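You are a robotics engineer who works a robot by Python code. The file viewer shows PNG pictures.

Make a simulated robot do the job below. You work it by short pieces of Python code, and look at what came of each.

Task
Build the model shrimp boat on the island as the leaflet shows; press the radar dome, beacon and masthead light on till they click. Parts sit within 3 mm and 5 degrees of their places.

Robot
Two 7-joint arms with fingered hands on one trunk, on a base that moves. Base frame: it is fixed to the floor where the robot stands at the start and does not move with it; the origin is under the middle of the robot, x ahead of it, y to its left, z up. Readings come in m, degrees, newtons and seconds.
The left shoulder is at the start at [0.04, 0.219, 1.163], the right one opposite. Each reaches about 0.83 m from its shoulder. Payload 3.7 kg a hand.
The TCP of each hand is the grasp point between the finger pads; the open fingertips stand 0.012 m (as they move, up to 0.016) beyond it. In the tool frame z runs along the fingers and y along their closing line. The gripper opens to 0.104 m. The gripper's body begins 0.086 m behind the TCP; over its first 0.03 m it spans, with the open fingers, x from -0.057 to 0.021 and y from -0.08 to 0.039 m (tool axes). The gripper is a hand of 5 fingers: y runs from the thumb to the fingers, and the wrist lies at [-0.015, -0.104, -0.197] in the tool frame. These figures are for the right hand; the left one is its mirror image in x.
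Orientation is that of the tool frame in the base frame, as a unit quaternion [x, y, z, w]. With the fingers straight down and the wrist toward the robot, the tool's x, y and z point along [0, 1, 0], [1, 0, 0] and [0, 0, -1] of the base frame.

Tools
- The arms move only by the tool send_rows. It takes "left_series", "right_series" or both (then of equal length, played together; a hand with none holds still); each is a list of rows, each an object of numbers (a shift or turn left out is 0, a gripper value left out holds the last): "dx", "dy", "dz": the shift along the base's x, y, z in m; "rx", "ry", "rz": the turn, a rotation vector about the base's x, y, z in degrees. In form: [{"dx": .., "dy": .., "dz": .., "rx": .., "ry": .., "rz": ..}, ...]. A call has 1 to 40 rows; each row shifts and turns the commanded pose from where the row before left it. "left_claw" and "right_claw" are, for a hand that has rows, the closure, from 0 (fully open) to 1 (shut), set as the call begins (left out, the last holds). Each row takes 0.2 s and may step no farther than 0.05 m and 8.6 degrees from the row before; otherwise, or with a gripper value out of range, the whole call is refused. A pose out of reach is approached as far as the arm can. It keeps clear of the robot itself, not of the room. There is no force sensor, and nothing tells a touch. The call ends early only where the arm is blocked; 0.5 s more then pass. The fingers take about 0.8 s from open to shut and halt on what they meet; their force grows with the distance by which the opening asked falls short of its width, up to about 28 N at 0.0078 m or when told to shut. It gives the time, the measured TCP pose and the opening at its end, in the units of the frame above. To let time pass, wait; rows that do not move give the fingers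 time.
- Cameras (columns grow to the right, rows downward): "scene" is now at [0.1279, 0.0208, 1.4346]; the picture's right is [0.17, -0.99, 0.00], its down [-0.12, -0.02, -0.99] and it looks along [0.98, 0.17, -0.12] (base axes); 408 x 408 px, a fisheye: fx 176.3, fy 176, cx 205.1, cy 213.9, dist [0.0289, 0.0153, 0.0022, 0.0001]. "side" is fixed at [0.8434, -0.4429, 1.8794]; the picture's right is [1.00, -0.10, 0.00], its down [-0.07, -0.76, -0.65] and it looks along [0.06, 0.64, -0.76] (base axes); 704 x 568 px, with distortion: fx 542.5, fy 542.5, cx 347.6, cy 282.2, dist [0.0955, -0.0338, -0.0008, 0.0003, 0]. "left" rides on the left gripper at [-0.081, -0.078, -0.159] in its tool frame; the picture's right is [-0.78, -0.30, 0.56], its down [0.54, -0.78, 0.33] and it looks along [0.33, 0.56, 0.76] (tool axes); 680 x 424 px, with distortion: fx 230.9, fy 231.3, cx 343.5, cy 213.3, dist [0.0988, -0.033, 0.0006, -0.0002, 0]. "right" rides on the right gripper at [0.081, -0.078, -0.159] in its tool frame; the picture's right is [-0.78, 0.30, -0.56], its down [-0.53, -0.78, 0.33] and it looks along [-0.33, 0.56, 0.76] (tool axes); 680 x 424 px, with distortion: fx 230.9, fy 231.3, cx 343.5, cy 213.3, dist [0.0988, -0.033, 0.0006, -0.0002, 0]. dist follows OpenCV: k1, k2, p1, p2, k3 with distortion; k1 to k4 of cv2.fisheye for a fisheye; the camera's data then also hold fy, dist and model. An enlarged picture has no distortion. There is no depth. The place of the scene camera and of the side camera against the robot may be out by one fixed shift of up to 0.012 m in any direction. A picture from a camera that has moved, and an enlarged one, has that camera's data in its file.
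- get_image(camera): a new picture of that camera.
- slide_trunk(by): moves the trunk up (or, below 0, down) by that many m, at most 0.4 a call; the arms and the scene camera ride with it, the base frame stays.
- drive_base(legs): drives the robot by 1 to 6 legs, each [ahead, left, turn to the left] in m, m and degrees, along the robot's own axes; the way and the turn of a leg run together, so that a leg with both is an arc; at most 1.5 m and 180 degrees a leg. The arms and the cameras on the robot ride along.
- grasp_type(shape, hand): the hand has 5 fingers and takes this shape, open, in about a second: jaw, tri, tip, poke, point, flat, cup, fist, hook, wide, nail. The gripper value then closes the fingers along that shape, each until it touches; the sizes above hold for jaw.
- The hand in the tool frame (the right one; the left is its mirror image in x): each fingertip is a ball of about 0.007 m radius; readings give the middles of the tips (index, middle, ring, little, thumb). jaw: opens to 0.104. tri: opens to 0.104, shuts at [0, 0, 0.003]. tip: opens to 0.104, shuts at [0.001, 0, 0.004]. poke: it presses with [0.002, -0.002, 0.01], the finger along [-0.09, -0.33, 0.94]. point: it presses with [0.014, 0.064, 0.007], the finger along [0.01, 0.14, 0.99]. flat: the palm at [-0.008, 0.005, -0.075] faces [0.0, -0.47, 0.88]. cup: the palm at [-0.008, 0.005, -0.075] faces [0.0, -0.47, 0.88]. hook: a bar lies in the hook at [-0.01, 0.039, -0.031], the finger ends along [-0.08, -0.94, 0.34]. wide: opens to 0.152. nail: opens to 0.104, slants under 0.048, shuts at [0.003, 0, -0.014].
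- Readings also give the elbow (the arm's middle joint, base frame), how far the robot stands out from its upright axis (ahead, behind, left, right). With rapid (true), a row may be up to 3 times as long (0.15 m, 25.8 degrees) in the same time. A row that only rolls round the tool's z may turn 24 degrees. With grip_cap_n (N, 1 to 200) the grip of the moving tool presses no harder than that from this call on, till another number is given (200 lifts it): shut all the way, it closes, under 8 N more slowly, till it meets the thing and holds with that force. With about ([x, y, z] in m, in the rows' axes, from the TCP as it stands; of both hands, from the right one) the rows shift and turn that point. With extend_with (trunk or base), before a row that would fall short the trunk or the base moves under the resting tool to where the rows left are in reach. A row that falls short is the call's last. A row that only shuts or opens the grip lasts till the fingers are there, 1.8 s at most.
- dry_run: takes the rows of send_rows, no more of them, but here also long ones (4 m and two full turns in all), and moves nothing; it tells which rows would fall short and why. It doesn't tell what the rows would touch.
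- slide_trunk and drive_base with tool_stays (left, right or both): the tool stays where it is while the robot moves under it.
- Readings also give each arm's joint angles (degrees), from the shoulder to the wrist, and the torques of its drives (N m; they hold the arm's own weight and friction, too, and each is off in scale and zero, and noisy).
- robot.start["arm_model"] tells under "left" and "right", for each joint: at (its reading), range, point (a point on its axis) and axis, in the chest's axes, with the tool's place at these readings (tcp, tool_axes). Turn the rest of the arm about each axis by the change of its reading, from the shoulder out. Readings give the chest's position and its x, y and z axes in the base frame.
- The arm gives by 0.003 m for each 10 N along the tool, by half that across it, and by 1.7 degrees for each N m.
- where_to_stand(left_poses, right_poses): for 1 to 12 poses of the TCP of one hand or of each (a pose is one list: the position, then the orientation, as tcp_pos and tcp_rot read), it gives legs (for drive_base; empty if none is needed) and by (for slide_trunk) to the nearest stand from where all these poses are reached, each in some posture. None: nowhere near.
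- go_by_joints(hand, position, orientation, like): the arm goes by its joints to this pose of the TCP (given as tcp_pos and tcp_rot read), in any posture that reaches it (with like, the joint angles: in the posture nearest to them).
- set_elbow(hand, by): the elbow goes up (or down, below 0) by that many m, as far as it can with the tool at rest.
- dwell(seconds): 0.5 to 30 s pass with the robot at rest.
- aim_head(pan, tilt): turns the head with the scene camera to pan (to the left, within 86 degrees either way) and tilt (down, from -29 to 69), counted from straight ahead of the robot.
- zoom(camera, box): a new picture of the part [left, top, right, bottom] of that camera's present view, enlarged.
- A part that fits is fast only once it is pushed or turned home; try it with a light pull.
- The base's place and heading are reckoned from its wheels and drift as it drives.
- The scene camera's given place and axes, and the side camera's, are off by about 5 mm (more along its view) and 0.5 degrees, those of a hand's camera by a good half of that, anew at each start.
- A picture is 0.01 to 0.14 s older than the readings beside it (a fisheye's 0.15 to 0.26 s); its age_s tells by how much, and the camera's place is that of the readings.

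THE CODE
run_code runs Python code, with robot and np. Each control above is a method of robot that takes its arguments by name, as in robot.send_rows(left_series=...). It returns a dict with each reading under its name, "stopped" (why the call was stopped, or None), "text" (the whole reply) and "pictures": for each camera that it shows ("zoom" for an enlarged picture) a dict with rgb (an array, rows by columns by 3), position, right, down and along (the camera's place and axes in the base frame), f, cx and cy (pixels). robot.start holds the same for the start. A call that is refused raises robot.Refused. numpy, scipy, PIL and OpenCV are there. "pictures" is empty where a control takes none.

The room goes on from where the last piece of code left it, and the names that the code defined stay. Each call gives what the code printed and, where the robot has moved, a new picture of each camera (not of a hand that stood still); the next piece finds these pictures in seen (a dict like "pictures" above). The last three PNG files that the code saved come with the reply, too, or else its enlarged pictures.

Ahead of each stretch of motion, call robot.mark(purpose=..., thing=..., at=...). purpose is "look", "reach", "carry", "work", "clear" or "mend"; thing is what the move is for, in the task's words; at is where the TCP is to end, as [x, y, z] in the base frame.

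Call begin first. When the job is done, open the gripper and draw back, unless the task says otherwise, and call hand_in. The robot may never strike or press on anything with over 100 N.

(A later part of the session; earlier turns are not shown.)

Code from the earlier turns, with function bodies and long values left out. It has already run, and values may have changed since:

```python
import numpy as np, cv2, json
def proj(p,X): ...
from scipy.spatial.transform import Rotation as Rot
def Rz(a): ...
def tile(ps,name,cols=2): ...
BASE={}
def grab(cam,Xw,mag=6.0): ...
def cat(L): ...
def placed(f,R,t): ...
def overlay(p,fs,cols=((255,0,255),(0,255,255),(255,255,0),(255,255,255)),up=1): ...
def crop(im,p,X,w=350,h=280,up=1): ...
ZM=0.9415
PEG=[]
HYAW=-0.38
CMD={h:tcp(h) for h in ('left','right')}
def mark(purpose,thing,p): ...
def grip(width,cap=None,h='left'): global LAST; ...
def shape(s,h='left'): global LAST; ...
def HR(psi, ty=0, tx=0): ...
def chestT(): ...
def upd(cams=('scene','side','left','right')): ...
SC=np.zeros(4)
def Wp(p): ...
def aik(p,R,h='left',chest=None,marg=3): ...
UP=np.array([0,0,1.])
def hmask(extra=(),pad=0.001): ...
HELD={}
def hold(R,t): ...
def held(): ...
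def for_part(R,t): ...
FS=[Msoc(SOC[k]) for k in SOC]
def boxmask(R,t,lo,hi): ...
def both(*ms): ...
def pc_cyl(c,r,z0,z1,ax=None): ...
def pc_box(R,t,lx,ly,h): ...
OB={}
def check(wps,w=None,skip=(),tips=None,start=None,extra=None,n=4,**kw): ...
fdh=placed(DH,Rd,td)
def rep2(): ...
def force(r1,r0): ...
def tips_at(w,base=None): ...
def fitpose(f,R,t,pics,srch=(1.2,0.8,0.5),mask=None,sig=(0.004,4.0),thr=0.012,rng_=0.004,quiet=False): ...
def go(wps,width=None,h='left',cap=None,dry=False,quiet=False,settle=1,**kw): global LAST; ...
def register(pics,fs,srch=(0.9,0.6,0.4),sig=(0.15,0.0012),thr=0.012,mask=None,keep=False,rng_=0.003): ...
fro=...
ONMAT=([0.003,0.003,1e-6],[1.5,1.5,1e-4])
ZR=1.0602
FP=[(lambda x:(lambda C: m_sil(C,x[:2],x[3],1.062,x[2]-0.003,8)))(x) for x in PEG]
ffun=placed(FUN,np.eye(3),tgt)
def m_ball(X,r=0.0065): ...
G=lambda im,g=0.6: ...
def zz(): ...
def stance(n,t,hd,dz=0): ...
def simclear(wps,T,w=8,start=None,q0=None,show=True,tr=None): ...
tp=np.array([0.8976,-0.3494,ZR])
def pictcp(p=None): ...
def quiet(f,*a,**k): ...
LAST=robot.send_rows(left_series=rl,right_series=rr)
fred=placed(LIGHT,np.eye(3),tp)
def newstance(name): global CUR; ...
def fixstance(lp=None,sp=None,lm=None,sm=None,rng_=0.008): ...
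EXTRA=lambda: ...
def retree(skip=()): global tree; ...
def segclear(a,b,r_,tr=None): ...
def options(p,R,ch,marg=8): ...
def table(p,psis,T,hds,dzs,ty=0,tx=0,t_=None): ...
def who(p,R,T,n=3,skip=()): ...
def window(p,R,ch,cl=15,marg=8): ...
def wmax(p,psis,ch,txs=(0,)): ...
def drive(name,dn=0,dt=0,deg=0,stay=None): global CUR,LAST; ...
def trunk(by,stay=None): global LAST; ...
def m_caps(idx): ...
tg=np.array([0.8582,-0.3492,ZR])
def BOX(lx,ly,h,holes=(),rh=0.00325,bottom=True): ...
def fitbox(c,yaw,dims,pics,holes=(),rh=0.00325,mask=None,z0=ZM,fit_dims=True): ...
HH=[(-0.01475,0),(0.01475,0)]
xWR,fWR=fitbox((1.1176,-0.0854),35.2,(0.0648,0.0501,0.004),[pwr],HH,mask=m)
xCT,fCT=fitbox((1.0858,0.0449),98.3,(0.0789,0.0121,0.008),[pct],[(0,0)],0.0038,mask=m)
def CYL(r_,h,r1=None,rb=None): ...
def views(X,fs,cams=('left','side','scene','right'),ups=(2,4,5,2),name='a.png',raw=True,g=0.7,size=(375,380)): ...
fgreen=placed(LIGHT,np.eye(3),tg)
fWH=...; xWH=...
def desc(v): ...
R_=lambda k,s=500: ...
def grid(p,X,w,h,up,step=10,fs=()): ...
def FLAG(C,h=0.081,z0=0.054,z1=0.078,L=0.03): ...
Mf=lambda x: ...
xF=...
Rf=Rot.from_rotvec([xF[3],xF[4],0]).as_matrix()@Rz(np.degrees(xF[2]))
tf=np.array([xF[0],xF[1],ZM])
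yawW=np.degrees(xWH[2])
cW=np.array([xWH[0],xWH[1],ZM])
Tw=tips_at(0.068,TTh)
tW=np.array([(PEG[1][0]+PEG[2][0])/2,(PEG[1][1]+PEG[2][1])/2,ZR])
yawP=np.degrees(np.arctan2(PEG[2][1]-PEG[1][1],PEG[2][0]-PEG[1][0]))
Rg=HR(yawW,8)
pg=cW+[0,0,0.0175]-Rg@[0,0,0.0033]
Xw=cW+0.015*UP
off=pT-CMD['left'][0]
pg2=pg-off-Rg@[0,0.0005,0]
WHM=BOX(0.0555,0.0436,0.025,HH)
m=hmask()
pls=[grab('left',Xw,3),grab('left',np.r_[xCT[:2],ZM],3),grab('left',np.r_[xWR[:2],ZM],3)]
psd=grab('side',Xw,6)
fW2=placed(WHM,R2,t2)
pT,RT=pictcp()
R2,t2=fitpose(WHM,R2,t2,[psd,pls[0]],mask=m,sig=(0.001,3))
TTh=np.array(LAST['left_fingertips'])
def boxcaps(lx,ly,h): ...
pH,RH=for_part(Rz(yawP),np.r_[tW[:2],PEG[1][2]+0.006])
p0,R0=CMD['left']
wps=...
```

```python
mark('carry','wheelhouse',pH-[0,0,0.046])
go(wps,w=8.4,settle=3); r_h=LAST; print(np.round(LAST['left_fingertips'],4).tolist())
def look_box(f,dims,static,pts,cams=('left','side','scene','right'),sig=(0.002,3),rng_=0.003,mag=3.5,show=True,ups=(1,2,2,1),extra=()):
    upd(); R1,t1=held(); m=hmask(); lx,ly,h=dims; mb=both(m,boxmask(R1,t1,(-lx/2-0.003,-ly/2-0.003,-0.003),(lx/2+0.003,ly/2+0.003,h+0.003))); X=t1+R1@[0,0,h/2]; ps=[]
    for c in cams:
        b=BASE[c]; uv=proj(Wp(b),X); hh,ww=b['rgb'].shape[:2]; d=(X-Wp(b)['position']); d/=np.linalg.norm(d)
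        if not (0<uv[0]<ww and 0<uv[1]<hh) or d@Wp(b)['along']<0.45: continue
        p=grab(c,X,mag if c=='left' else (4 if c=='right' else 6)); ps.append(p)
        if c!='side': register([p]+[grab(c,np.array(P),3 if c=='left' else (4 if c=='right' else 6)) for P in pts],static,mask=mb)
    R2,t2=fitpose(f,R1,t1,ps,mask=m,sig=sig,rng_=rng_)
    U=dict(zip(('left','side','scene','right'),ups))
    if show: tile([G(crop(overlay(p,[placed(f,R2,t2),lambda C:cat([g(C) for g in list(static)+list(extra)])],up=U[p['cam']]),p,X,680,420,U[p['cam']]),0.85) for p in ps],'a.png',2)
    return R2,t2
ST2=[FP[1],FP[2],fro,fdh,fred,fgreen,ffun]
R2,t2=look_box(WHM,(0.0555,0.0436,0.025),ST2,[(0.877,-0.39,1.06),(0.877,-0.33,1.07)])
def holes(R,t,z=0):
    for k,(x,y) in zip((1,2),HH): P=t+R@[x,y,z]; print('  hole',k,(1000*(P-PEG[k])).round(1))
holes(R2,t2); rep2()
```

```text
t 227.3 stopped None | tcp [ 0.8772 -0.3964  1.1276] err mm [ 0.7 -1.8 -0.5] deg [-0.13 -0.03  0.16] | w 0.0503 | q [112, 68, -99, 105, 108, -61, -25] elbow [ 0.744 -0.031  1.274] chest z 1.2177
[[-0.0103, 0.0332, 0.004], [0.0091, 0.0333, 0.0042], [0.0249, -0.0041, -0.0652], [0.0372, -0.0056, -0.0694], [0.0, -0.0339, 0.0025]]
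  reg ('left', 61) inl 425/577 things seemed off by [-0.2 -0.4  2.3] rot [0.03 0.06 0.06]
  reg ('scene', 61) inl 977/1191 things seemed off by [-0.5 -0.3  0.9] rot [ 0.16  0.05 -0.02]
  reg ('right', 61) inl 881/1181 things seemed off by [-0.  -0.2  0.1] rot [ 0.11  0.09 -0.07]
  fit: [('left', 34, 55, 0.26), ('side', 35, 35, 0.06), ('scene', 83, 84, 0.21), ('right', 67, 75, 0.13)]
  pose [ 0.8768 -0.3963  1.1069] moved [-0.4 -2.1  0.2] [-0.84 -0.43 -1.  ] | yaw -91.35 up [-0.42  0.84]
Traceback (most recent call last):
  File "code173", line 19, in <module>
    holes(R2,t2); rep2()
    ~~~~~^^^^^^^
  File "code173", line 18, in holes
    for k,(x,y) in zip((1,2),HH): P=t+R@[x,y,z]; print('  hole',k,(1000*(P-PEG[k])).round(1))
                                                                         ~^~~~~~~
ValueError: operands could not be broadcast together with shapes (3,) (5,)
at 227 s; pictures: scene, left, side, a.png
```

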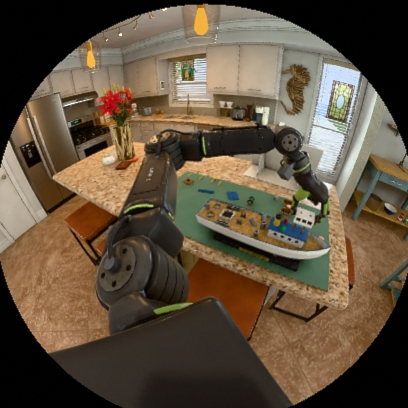

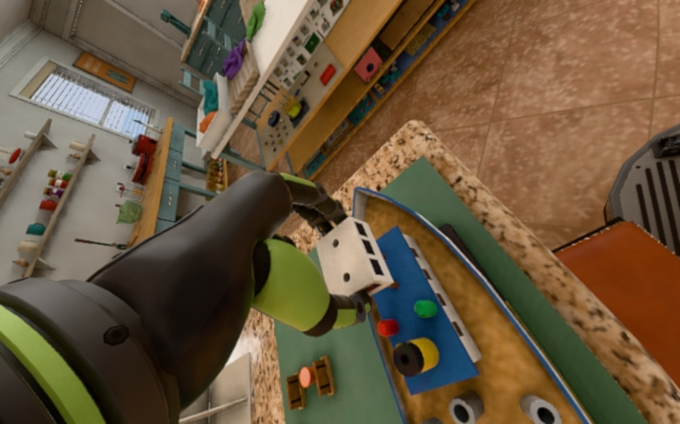

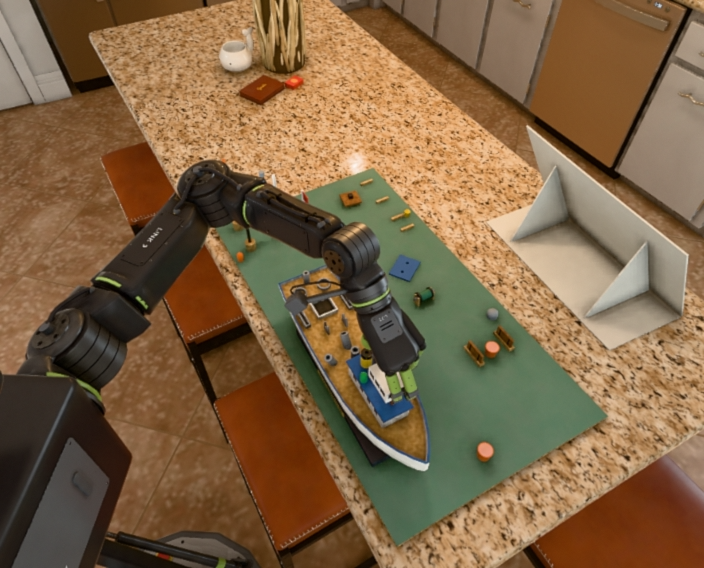

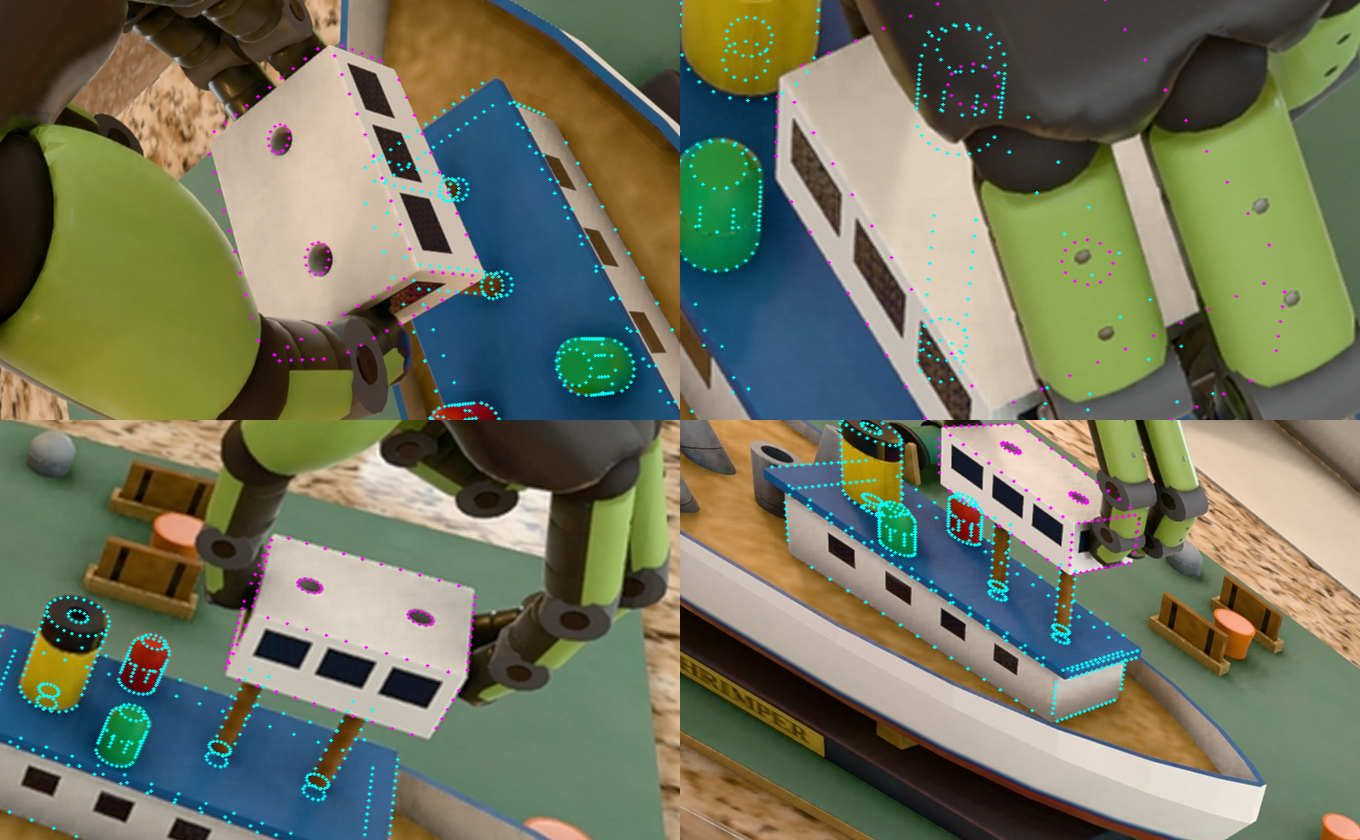

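```python
def holes(R,t,z=0):
    print('  holes - pegs mm',[(1000*(t+R@[x,y,z]-np.array(PEG[k][:3]))).round(1).tolist() for k,(x,y) in zip((1,2),HH)])
holes(R2,t2); hold(R2,t2)
pA,RA=for_part(Rz(yawP),np.r_[tW[:2],PEG[1][2]+0.002]); pB=pA-[0,0,0.007]
mark('carry','wheelhouse',pA-[0,0,0.042])
go([(pA,RA,0.004),(pB,RA,0.003)],settle=2); force(LAST,r_h)
R2,t2=look_box(WHM,(0.0555,0.0436,0.025),ST2,[(0.877,-0.39,1.06),(0.877,-0.33,1.07)]); holes(R2,t2); rep2()
```

```text
holes - pegs mm [[-0.1, -2.1, 6.0], [-0.7, -2.1, 6.3]]
t 229.0 stopped None | tcp [ 0.8782 -0.3939  1.1162] err mm [ 1.2 -1.1 -0.7] deg [-0.04 -0.01 -0.1 ] | w 0.0503 | q [111, 68, -99, 105, 107, -61, -24] elbow [ 0.749 -0.031  1.274] chest z 1.2177
  dtorque [-0.11  0.34 -0.73 -0.24 -0.09 -0.32  0.  ] force on hand ~ [-0.3 -1.2  0.7]
  reg ('left', 62) inl 407/564 things seemed off by [ 1.  -1.4  2.4] rot [-0.01  0.11  0.08]
  reg ('scene', 62) inl 913/1130 things seemed off by [-0.5 -0.4  1. ] rot [ 0.16 -0.01 -0.04]
  reg ('right', 62) inl 756/1049 things seemed off by [ 0.8 -1.7 -0.5] rot [ 0.11  0.07 -0.17]
  fit: [('left', 43, 75, 0.26), ('side', 35, 37, 0.05), ('scene', 82, 84, 0.11), ('right', 64, 73, 0.19)]
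  pose [ 0.8772 -0.3935  1.0956] moved [-0.1  0.7 -0.1] [0.05 0.28 0.27] | yaw -90.08 up [ 0.28 -0.05]
  holes - pegs mm [[-0.1, 0.7, -5.1], [-0.0, 0.7, -5.2]]
  true tcp [ 0.8771 -0.3925  1.1139] minus cmd [ 0.   0.2 -3. ] [-0.03 -0.12 -0.18]
at 229 s; pictures: scene, left, side, a.png
```

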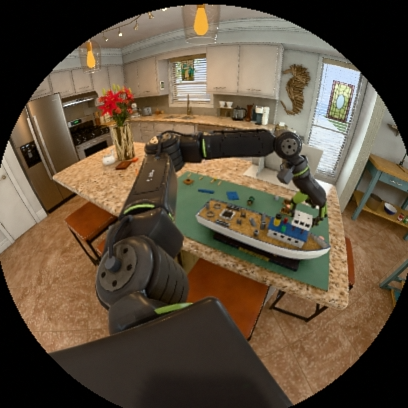

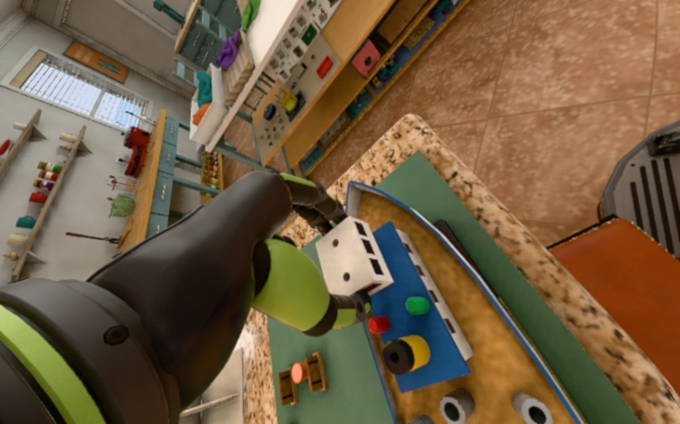

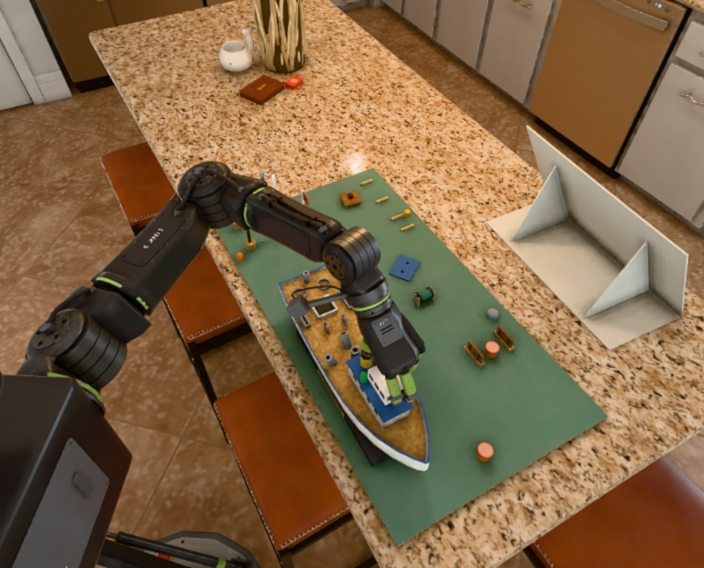

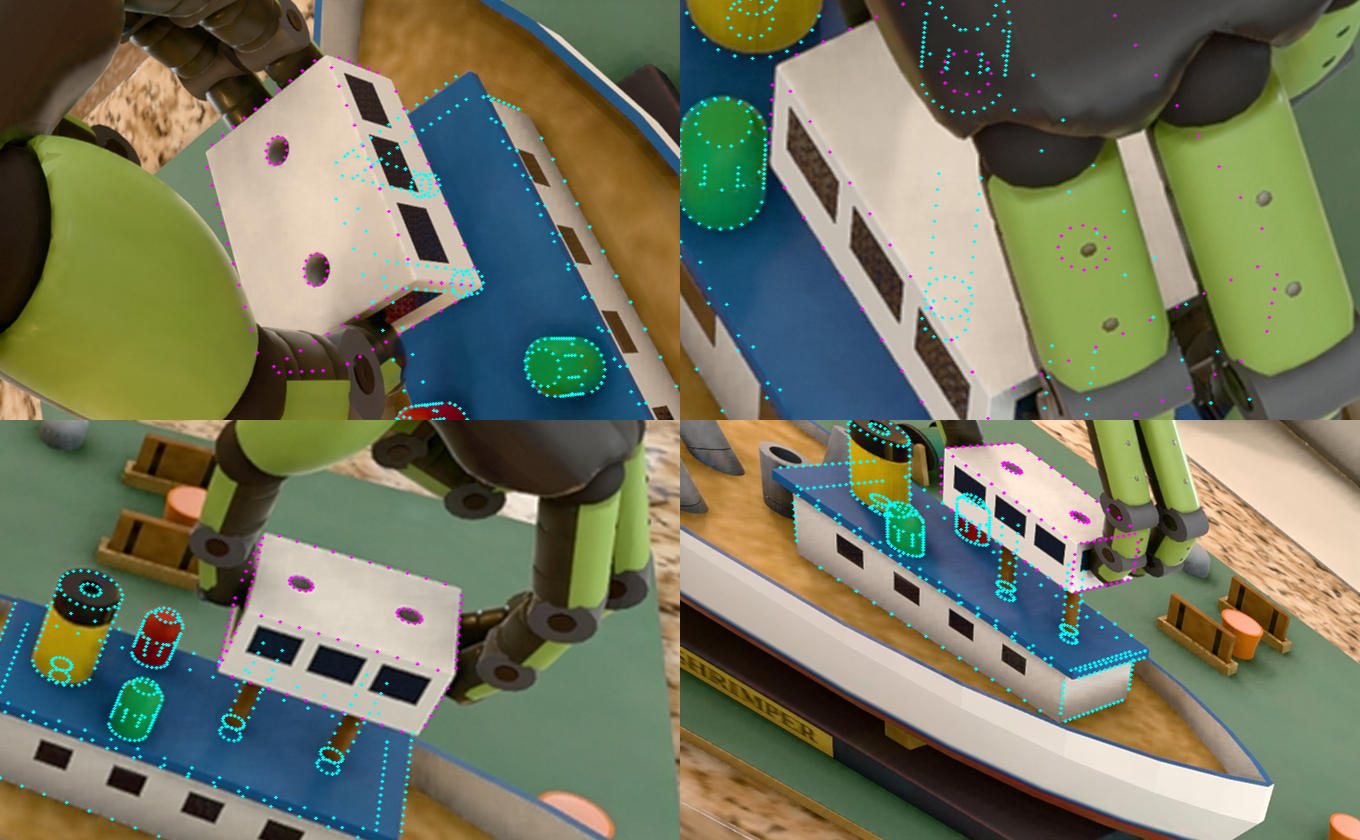

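```python
pC=pB+[0,-0.0005,-0.0342]
mark('carry','wheelhouse',pC)
go([(pB+[0,-0.0005,-0.004],RA,0.004),(pC+[0,0,0.004],RA,0.007),(pC,RA,0.003)],settle=2); force(LAST,r_h)
ST3=[fro,fdh,fred,fgreen,ffun]
R2,t2=look_box(WHM,(0.0555,0.0436,0.025),ST3,[(0.877,-0.39,1.05),(0.877,-0.33,1.07)]); print((1000*(t2-tW)).round(1))
```

```text
t 231.3 stopped None | tcp [ 0.8775 -0.3948  1.0825] err mm [ 0.4 -1.5 -0.2] deg [-0.04 -0.01 -0.1 ] | w 0.0505 | q [110, 68, -104, 106, 106, -56, -25] elbow [ 0.747 -0.031  1.265] chest z 1.215
  dtorque [-1.29 -0.65 -0.7   0.79  0.35 -0.17  0.08] force on hand ~ [1.5 1.4 2.5]
  reg ('left', 63) inl 365/500 things seemed off by [ 0.8 -1.8  2.9] rot [-0.04  0.06  0.12]
  reg ('scene', 63) inl 683/890 things seemed off by [-0.9 -0.3  1.4] rot [ 0.17  0.03 -0.12]
  reg ('right', 63) inl 596/807 things seemed off by [1.  0.8 0.4] rot [ 0.    0.1  -0.09]
  fit: [('left', 48, 65, 0.12), ('side', 32, 36, 0.05), ('scene', 71, 75, 0.15), ('right', 59, 72, 0.17)]
  pose [ 0.8772 -0.3938  1.0606] moved [-0.1  0.9 -0.9] [ 0.36 -0.05  0.51] | yaw -89.84 up [-0.05 -0.36]
[-0.1  0.4  0.4]
at 231 s; pictures: scene, left, side, a.png
```

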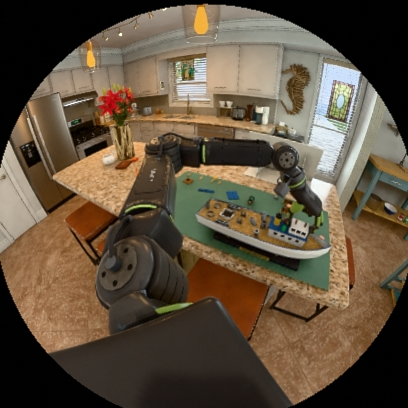

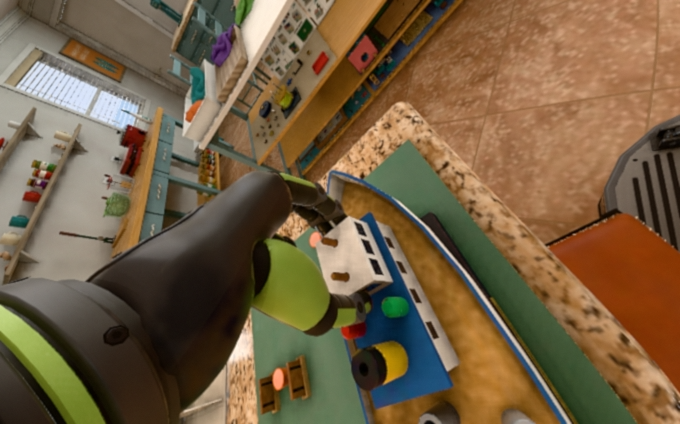

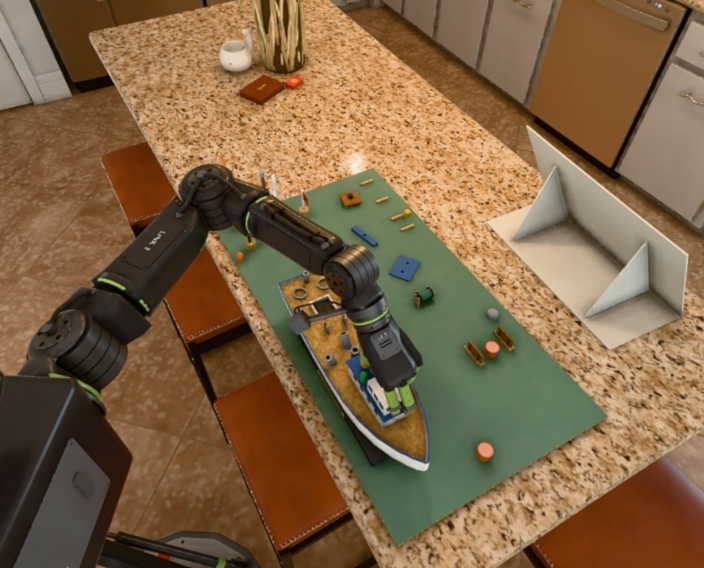

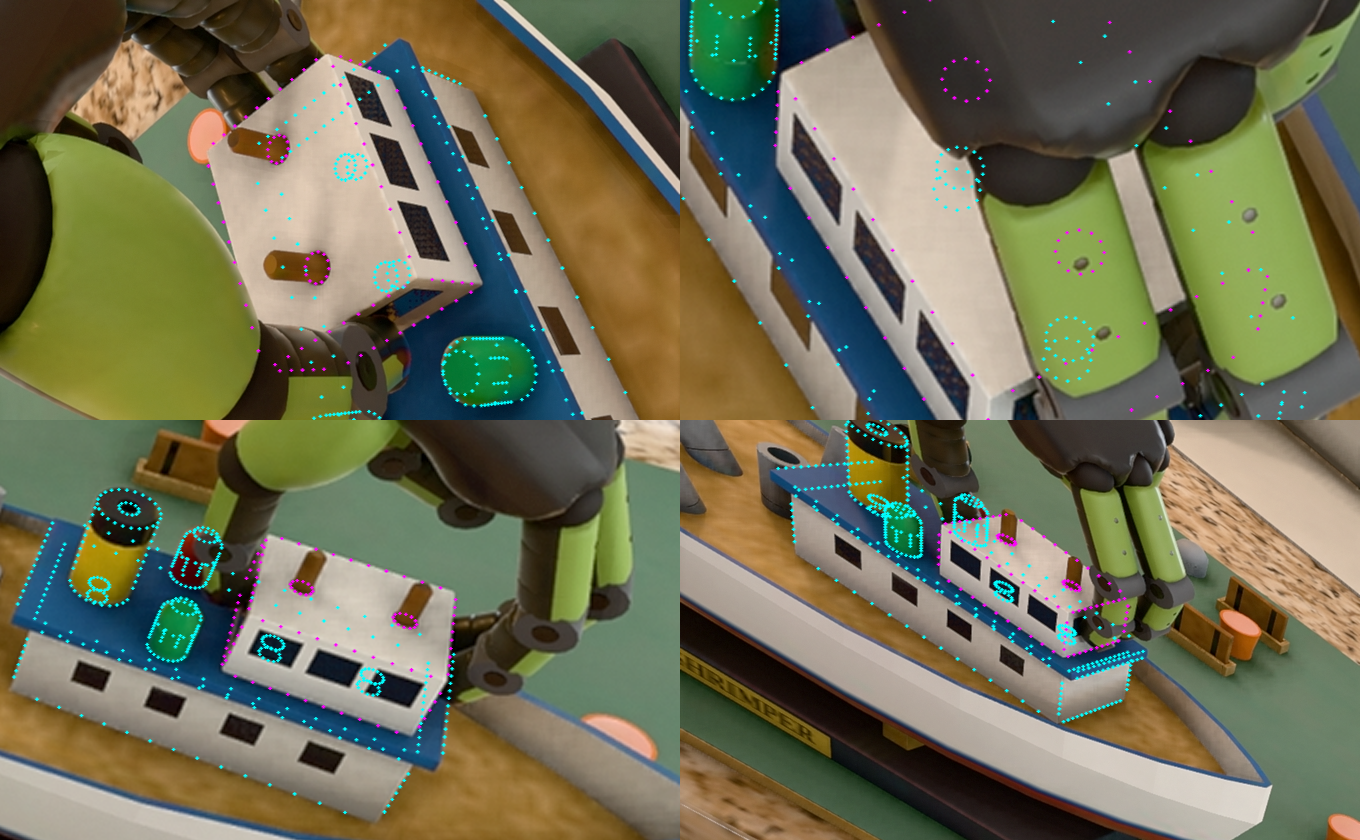

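```python
ZW=1.0605+0.025
fwh=placed(WHM,Rz(yawP),np.r_[tW[:2],1.0605]); OB['wh']=pc_box(Rz(yawP),np.r_[tW[:2],1.0605],0.0555,0.0436,0.025); retree()
T3_=[('wr',(1.1173,-0.0857,0.938),(-55,),(0,)),('wrP',(0.877,-0.394,1.10),(0,),(0,)),('dome',(1.2064,-0.2861,0.955),(-30,0,30),(0,)),('domeP',(0.877,-0.379,1.12),(-90,-45,0),(0,))]
STS=[(t_,hd) for t_ in (-0.31,-0.28,-0.25) for hd in (-52,-47,-42)]
print('        ',*['%-10s'%('%.2f,%d'%s) for s in STS])
for nm,p,psis,txs in T3_:
    print('%-8s'%nm,*['%-10s'%('%s/%.3f'%(wmax(p,psis,stance(0.339,t_,hd,0),txs),min(aik(np.array(p),HR(ps),chest=stance(0.339,t_,hd,0))[0] for ps in psis))) for t_,hd in STS])
p0,R0=CMD['left']; wl=[(p0+[0,0,0.025],R0,0.012),(p0+[0,0.0,0.055],HR(-88,4),0.02)]
check(wl,tips=tips_at(0.061,TTh),n=4,skip=['roof','dh'])
mark('clear','wheelhouse',wl[-1][0])
grip(0.061,cap=8); go(wl,settle=0)
```

```text
-0.31,-52  -0.31,-47  -0.31,-42  -0.28,-52  -0.28,-47  -0.28,-42  -0.25,-52  -0.25,-47  -0.25,-42 
wr       66@-55/0.599 66@-55/0.602 66@-55/0.608 66@-55/0.589 66@-55/0.593 66@-55/0.599 63@-55/0.579 69@-55/0.584 69@-55/0.592
wrP      18@0/0.310 27@0/0.327 36@0/0.345 24@0/0.328 30@0/0.346 42@0/0.364 30@0/0.348 36@0/0.366 45@0/0.385
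dome     84@30/0.592 81@0/0.603 ./0.616    81@-30/0.596 84@0/0.608 ./0.622    81@0/0.601 ./0.614    ./0.629   
domeP    21@-90/0.307 33@-90/0.323 45@-90/0.341 30@-90/0.324 42@-90/0.340 51@-90/0.356 39@-45/0.337 48@-90/0.353 57@-90/0.370
  clearances mm (pose/6,capsule): [('wh', 1, 0, 1), ('green', 7, 0, 11), ('red', 8, 0, 11), ('peg3', 12, 1, 1)]
t 232.6 stopped None | tcp [ 0.8759 -0.3945  1.0812] err mm [-1.1 -1.2 -1.5] deg [ 0.09  0.09 -0.09] | w 0.0616 | q [110, 68, -104, 106, 105, -56, -25] elbow [ 0.747 -0.031  1.265] chest z 1.215
tips [[-0.009, 0.0381, 0.0038], [0.0088, 0.0377, 0.0035], [0.0244, -0.0065, -0.0594], [0.0358, -0.0083, -0.0638], [0.0002, -0.0382, 0.003]]
t 234.2 stopped None | tcp [ 0.8787 -0.3956  1.1383] err mm [ 1.6 -2.4  0.5] deg [-0.03 -0.29 -0.15] | w 0.0616 | q [114, 66, -100, 102, 111, -64, -23] elbow [ 0.75  -0.038  1.278] chest z 1.215
at 234 s; pictures: scene, left, side
```

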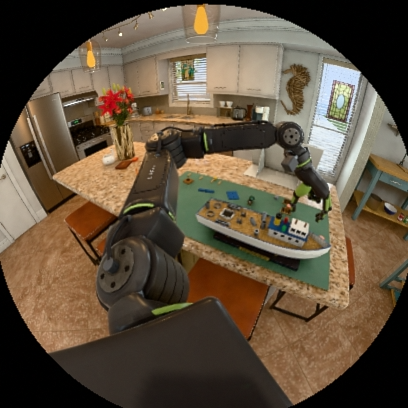

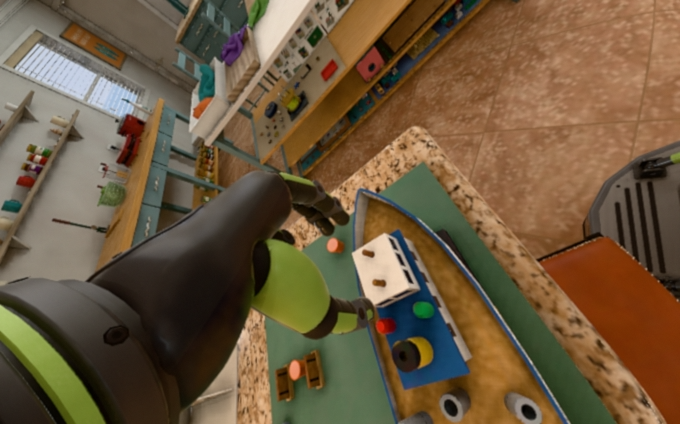

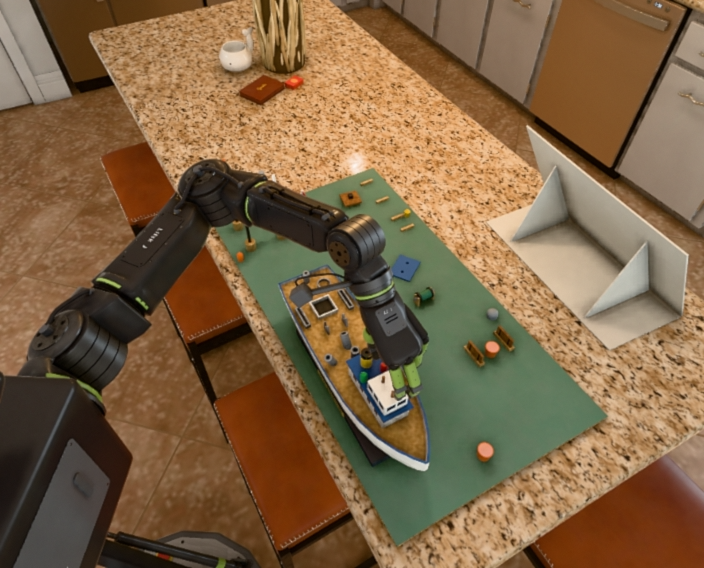

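```python
cP=np.r_[xWR[:2],ZM]
mark('reach','wheelhouse roof',cP)
drive('D',0.0,0.10,-19.5,'left')
HOUSE=[fro,fdh,fred,fgreen,ffun,fwh]
fixstance(lp=[(0.877,-0.39,1.07),(0.877,-0.31,1.06)],lm=HOUSE+list(FS)); rep2()
c0_,Rc0=chestT(); H0=np.degrees(np.arctan2(Rc0[1,0],Rc0[0,0])); B0=c0_[:2]; print(c0_,H0)
```

```text
leg [ -0.068   0.076 -19.5  ] base [0.42, 0.0617, -36.8] stopped None
t 237.9 stopped None | tcp [ 0.8787 -0.3956  1.1379] err mm [ 1.6 -2.4  0.1] deg [ 0.32 -0.22 -0.03] | w 0.0616 | q [119, 81, -101, 109, 101, -68, -8] elbow [ 0.813 -0.021  1.255] chest z 1.2157
  reg ('left', 64) inl 557/695 things seemed off by [ 2.6  2.8 -0.7] rot [0.03 0.22 0.38]
scale 0.9851 dz 11.2 tilt [0.04 0.08] left [0.36 0.04 0.06] [ 1.6 -0.7  4.3]
stance change [-1.5  4. ] -0.39
   ('left', 59) [-0.8 -0.2 -0. ] [-0.09 -0.05  0.08]
   ('left', 64) [-0.   0.  -0.6] [0.03 0.19 0.  ]
  true tcp [ 0.8757 -0.3984  1.1386] minus cmd [ 1.4 -2.4  0.8] [ 0.29 -0.41 -0.02]
[ 0.3386 -0.2633  1.2244] -52.149210422818825
at 238 s; pictures: scene, right, side, a.png
```

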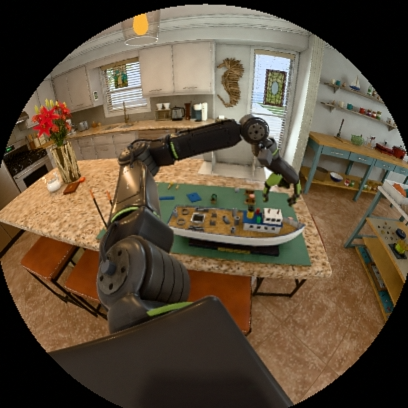

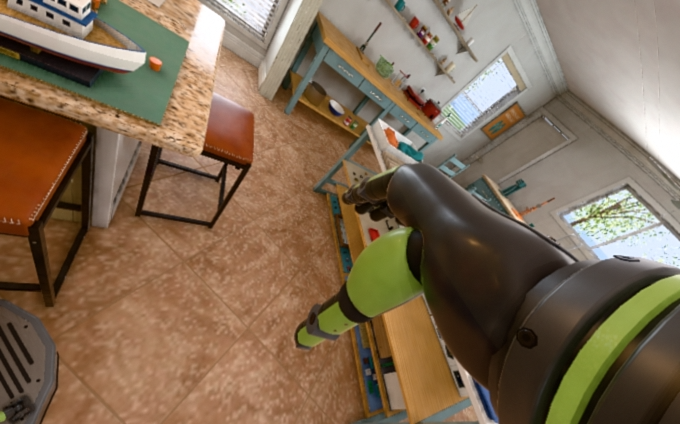

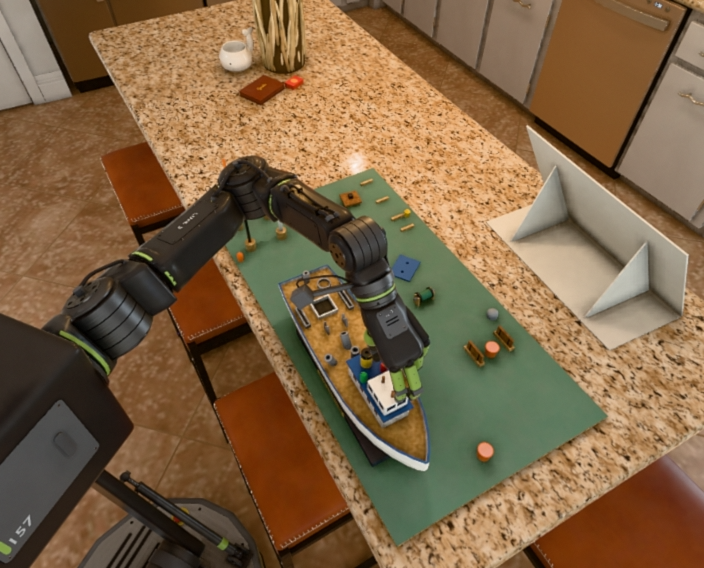

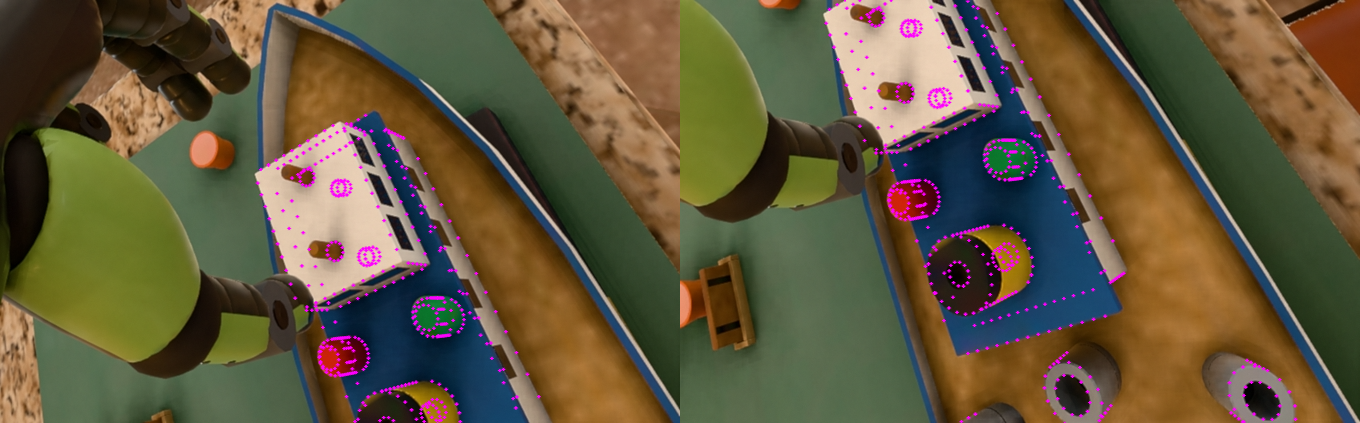

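```python
def sync(dz=0.0005):
    t_,R_=pictcp(); CMD['left']=(t_+[0,0,dz],CMD['left'][1])
sync()
OCC=[]
def occ_box(R,t,lx,ly,h,e=0.0007): OCC.append(boxmask(R,t,(-lx/2+e,-ly/2+e,e),(lx/2-e,ly/2-e,h-e)))
for k in ('dh','roof'):
    P=OB[k]; Rk=Rz(HYAW); Q=P@Rk; lo,hi=Q.min(0),Q.max(0); print(k,lo.round(4),hi.round(4)); occ_box(Rk,Rk@np.r_[(lo[:2]+hi[:2])/2,lo[2]],*(hi-lo))
occ_box(Rz(yawP),np.r_[tW[:2],1.0605],0.0555,0.0436,0.025)
occ_box(np.eye(3),np.array([0.8777,-0.3241,ZR]),0.015,0.015,0.033); occ_box(np.eye(3),tp,0.009,0.009,0.017); occ_box(np.eye(3),tg,0.009,0.009,0.017)
_hmask=hmask
def hmask(extra=(),pad=0.001):
    m0=_hmask(extra,pad)
    def m(p,q,P,uv):
        ok=m0(p,q,P,uv)
        for o in OCC: ok=ok&o(p,q,P,uv)
        return ok
    return m
yawR=np.degrees(xWR[2]); Rg=HR(yawR-90)
TN2=np.array([[-0.001,0.034,-0.008],[0.009,-0.004,-0.048],[0.025,-0.006,-0.056],[0.036,-0.008,-0.062],[0.001,-0.035,-0.009]])
retree(['wr']); ph=cP+[0,0,0.007+0.012]-Rg@[0,0,-0.008]
wps=[(np.array([0.96,-0.30,1.125]),HR(-78)),(np.array([1.09,-0.12,1.05]),HR(-58)),(ph+[0,0,0.035],Rg),(ph,Rg,0.02)]
simclear(wps+[(ph-[0,0,0.014],Rg,0.006)],TN2)
if quiet(go,wps+[(ph-[0,0,0.016],Rg,0.006)],dry=True):
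    mark('reach','wheelhouse roof',ph-[0,0,0.012])
    shape('nail'); go(wps,width=0.055,cap=10,settle=2); r_h=LAST; print(np.round(LAST['left_fingertips'],4).tolist())
    upd(); m=hmask()
    pls=[grab('left',cP,3),grab('left',np.r_[xCT[:2],ZM],3)]
    WRM=BOX(0.0649,0.051,0.0044,HH)
    register(pls,[fWR,fCT],mask=m,sig=(0.2,0.002),rng_=0.005); pT,RT=pictcp(); off=pT-CMD['left'][0]; print('true-cmd',(1000*off).round(1),np.degrees(Rot.from_matrix(RT@CMD['left'][1].T).as_rotvec()).round(2))
    Tn=np.array(LAST['left_fingertips']); balls=[m_ball(pT+RT@Tn[i]*(1+SC[0]),r_) for i,r_ in ((0,0.0068),(4,0.008))]
    tile([G(overlay(p,[fWR,fCT]+balls),0.8) for p in pls+[grab('side',cP,6),grab('scene',cP,6)]],'a.png',2)
```

```text
dh [ 0.8536 -0.419   1.0246] [ 0.9055 -0.3027  1.0558]
roof [ 0.8513 -0.4248  1.0557] [ 0.9083 -0.2968  1.0599]
18 rows (hand,caps,forearm,table,joint): [(39, 1, 139, 265, 35), (39, 1, 126, 257, 37), (48, 12, 111, 249, 40), (66, 1, 100, 241, 42), (79, 12, 91, 235, 41), (82, 12, 83, 228, 41), (84, 13, 79, 224, 41), (88, 13, 76, 221, 42), (97, 13, 74, 212, 43), (87, 1, 73, 199, 41), (71, 1, 71, 178, 38), (56, 1, 71, 150, 32), (49, 1, 73, 124, 26), (43, 0, 74, 104, 21), (35, 0, 76, 92, 19), (32, 0, 77, 86, 17), (31, 0, 78, 81, 16), (31, 0, 78, 80, 16)]
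  end q [108, 91, -131, 49, 139, -51, -64] elbow [0.787 0.027 1.217] wrist [1.069 0.008 1.136]
tips [[-0.0008, 0.0587, 0.002], [0.0092, -0.0036, -0.0451], [0.025, -0.0067, -0.0556], [0.0373, -0.0082, -0.0614], [-0.0005, -0.0589, 0.0023]]
t 243.0 stopped None | tcp [ 1.116  -0.0842  0.9529] err mm [-1.4  1.5  0.4] deg [ 0.41 -0.09 -0.29] | w 0.0551 | q [105, 91, -126, 47, 137, -54, -64] elbow [0.788 0.02  1.219] chest z 1.2176
[[0.0002, 0.0346, -0.0077], [0.0086, -0.0046, -0.0478], [0.0247, -0.0075, -0.0549], [0.0371, -0.0075, -0.0606], [0.0005, -0.035, -0.0101]]
  reg ('left', 65) inl 100/103 things seemed off by [-0.7 -0.  -1.5] rot [-0.04 -0.04 -0.04]
true-cmd [-0.   1.1  1.5] [ 0.39 -0.2  -0.15]
at 243 s; pictures: scene, left, side, a.png
```

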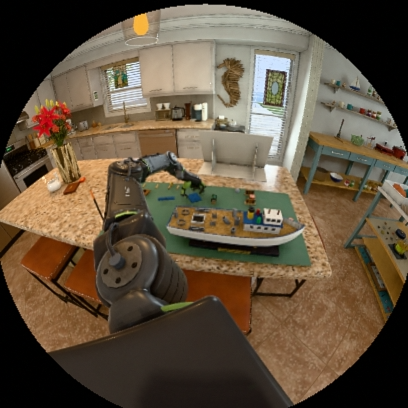

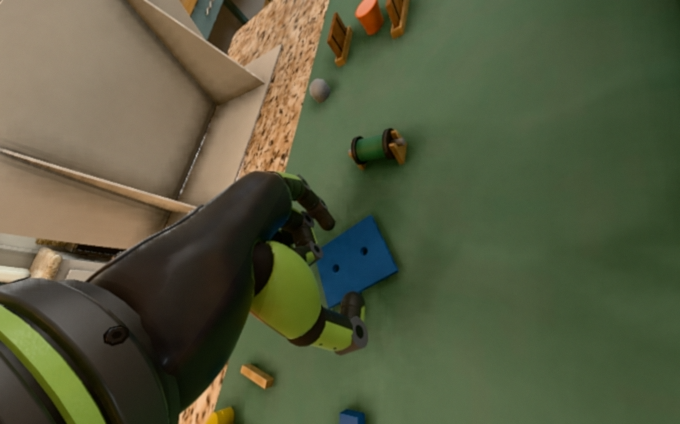

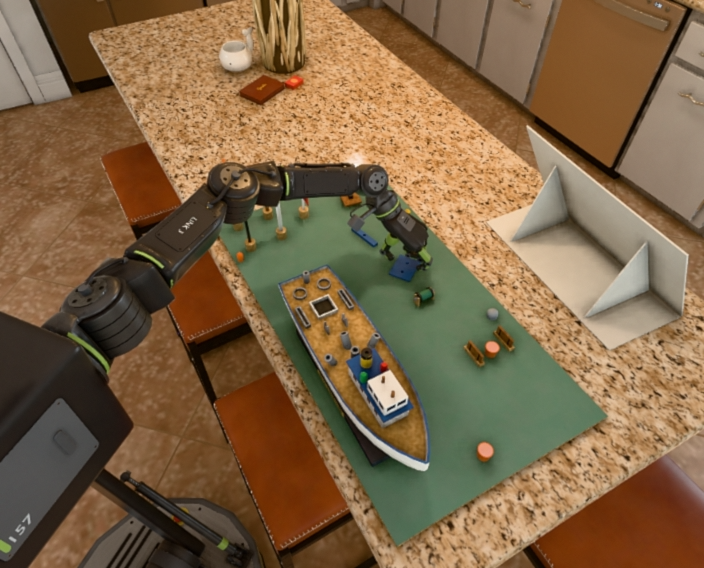

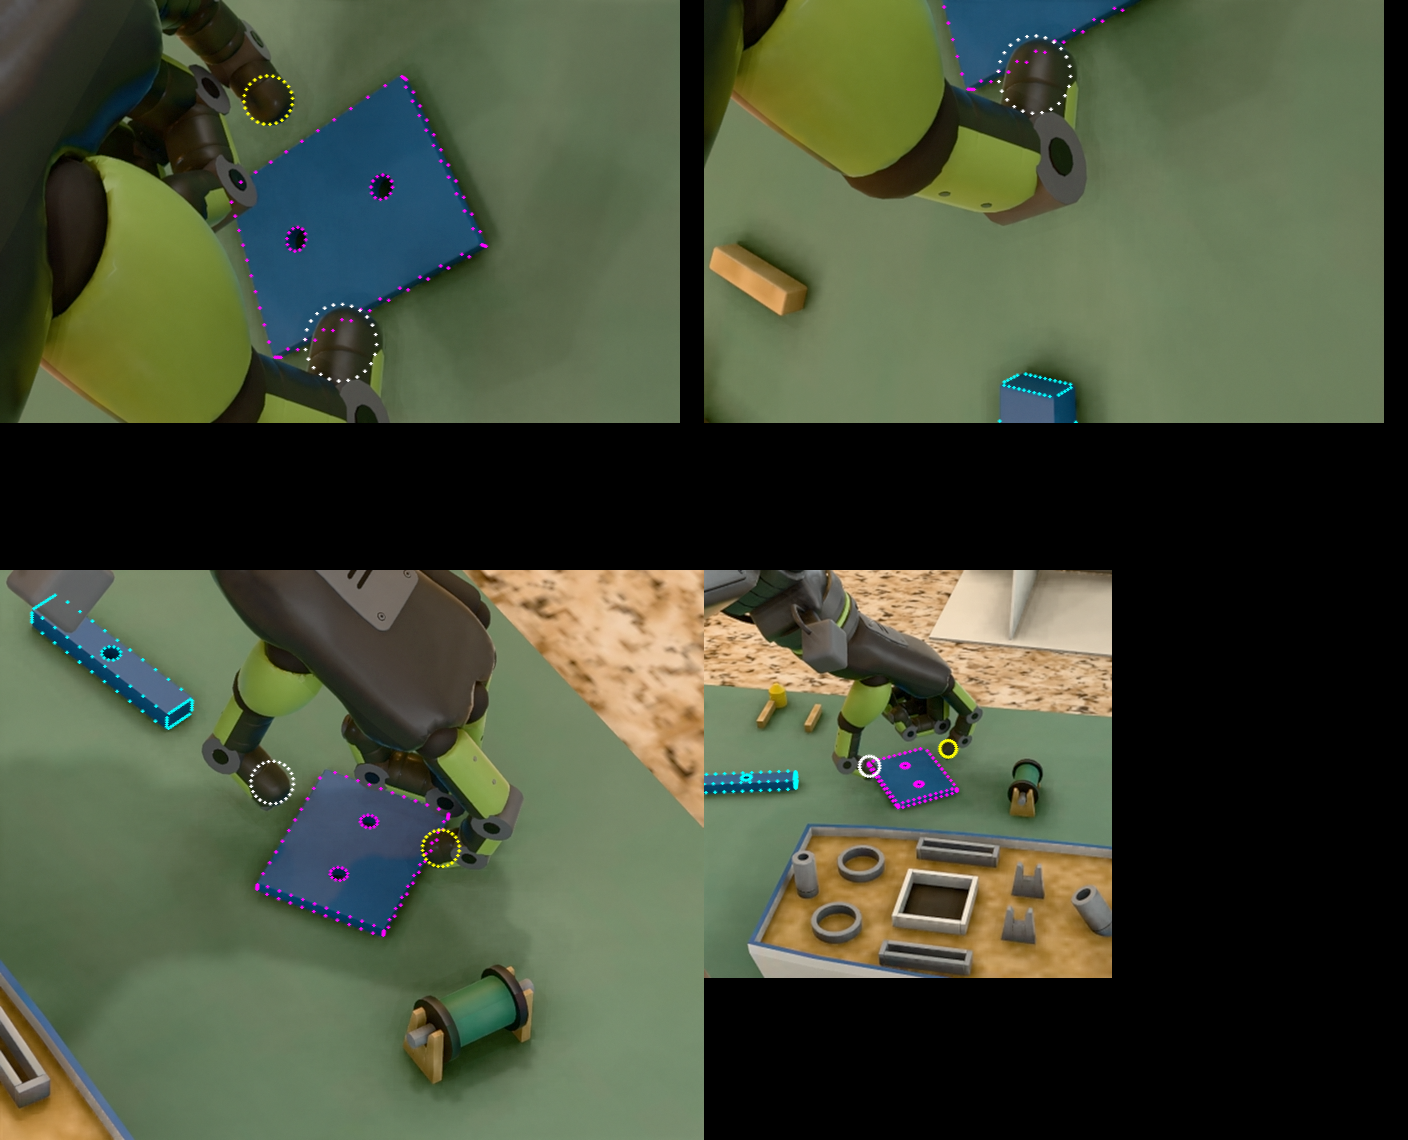

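```python
pg=np.r_[cP[:2],ZM-0.0045]-Rg@[-0.001,0.0004,0]-off
mark('reach','wheelhouse roof',pg+[0,0,0.003])
go([(pg+[0,0,0.010],Rg,0.005),(pg,Rg,0.004)],settle=1); F=force(LAST,r_h); print(np.round(LAST['left_fingertips'],4).tolist())
if F[2]<3:
    pg=pg-[0,0,0.0015]; go([(pg,Rg,0.004)],settle=1); F=force(LAST,r_h)
za=grab('left',cP,3)
grip(0.044,cap=10); force(LAST,r_h)
upd(('left','side','scene')); 
tile([G(za,0.8),G(grab('left',cP,3),0.8),G(overlay(grab('side',cP,6),[fWR]),0.8)],'a.png',2)
```

```text
t 244.7 stopped None | tcp [ 1.1171 -0.0855  0.9412] err mm [-0.8  0.4  5.7] deg [ 0.34 -0.33 -0.04] | w 0.0541 | q [102, 89, -128, 45, 145, -51, -67] elbow [0.794 0.014 1.219] chest z 1.2187
  dtorque [-2.73  0.71 -3.05  0.78 -0.55 -0.42 -0.1 ] force on hand ~ [-0.1  0.3  9.6]
[[0.0002, 0.0338, -0.0081], [0.0086, -0.0046, -0.0478], [0.0247, -0.0075, -0.0549], [0.0371, -0.0075, -0.0606], [0.0005, -0.035, -0.0101]]
t 245.6 stopped None | tcp [ 1.1179 -0.0873  0.9383] err mm [ 0.  -1.4  2.8] deg [ 0.32 -0.22 -0.19] | w 0.0525 | q [102, 89, -128, 45, 145, -51, -68] elbow [0.794 0.014 1.219] chest z 1.2173
tips [[-0.0008, 0.0284, -0.0114], [0.0095, -0.0039, -0.0529], [0.0249, -0.0075, -0.0598], [0.0362, -0.008, -0.0658], [0.0009, -0.0317, -0.0116]]
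  dtorque [-1.4   1.23 -2.    0.2  -0.35 -0.18 -0.05] force on hand ~ [ 1.  -1.1  4.1]
at 246 s; pictures: scene, left, side, a.png
```

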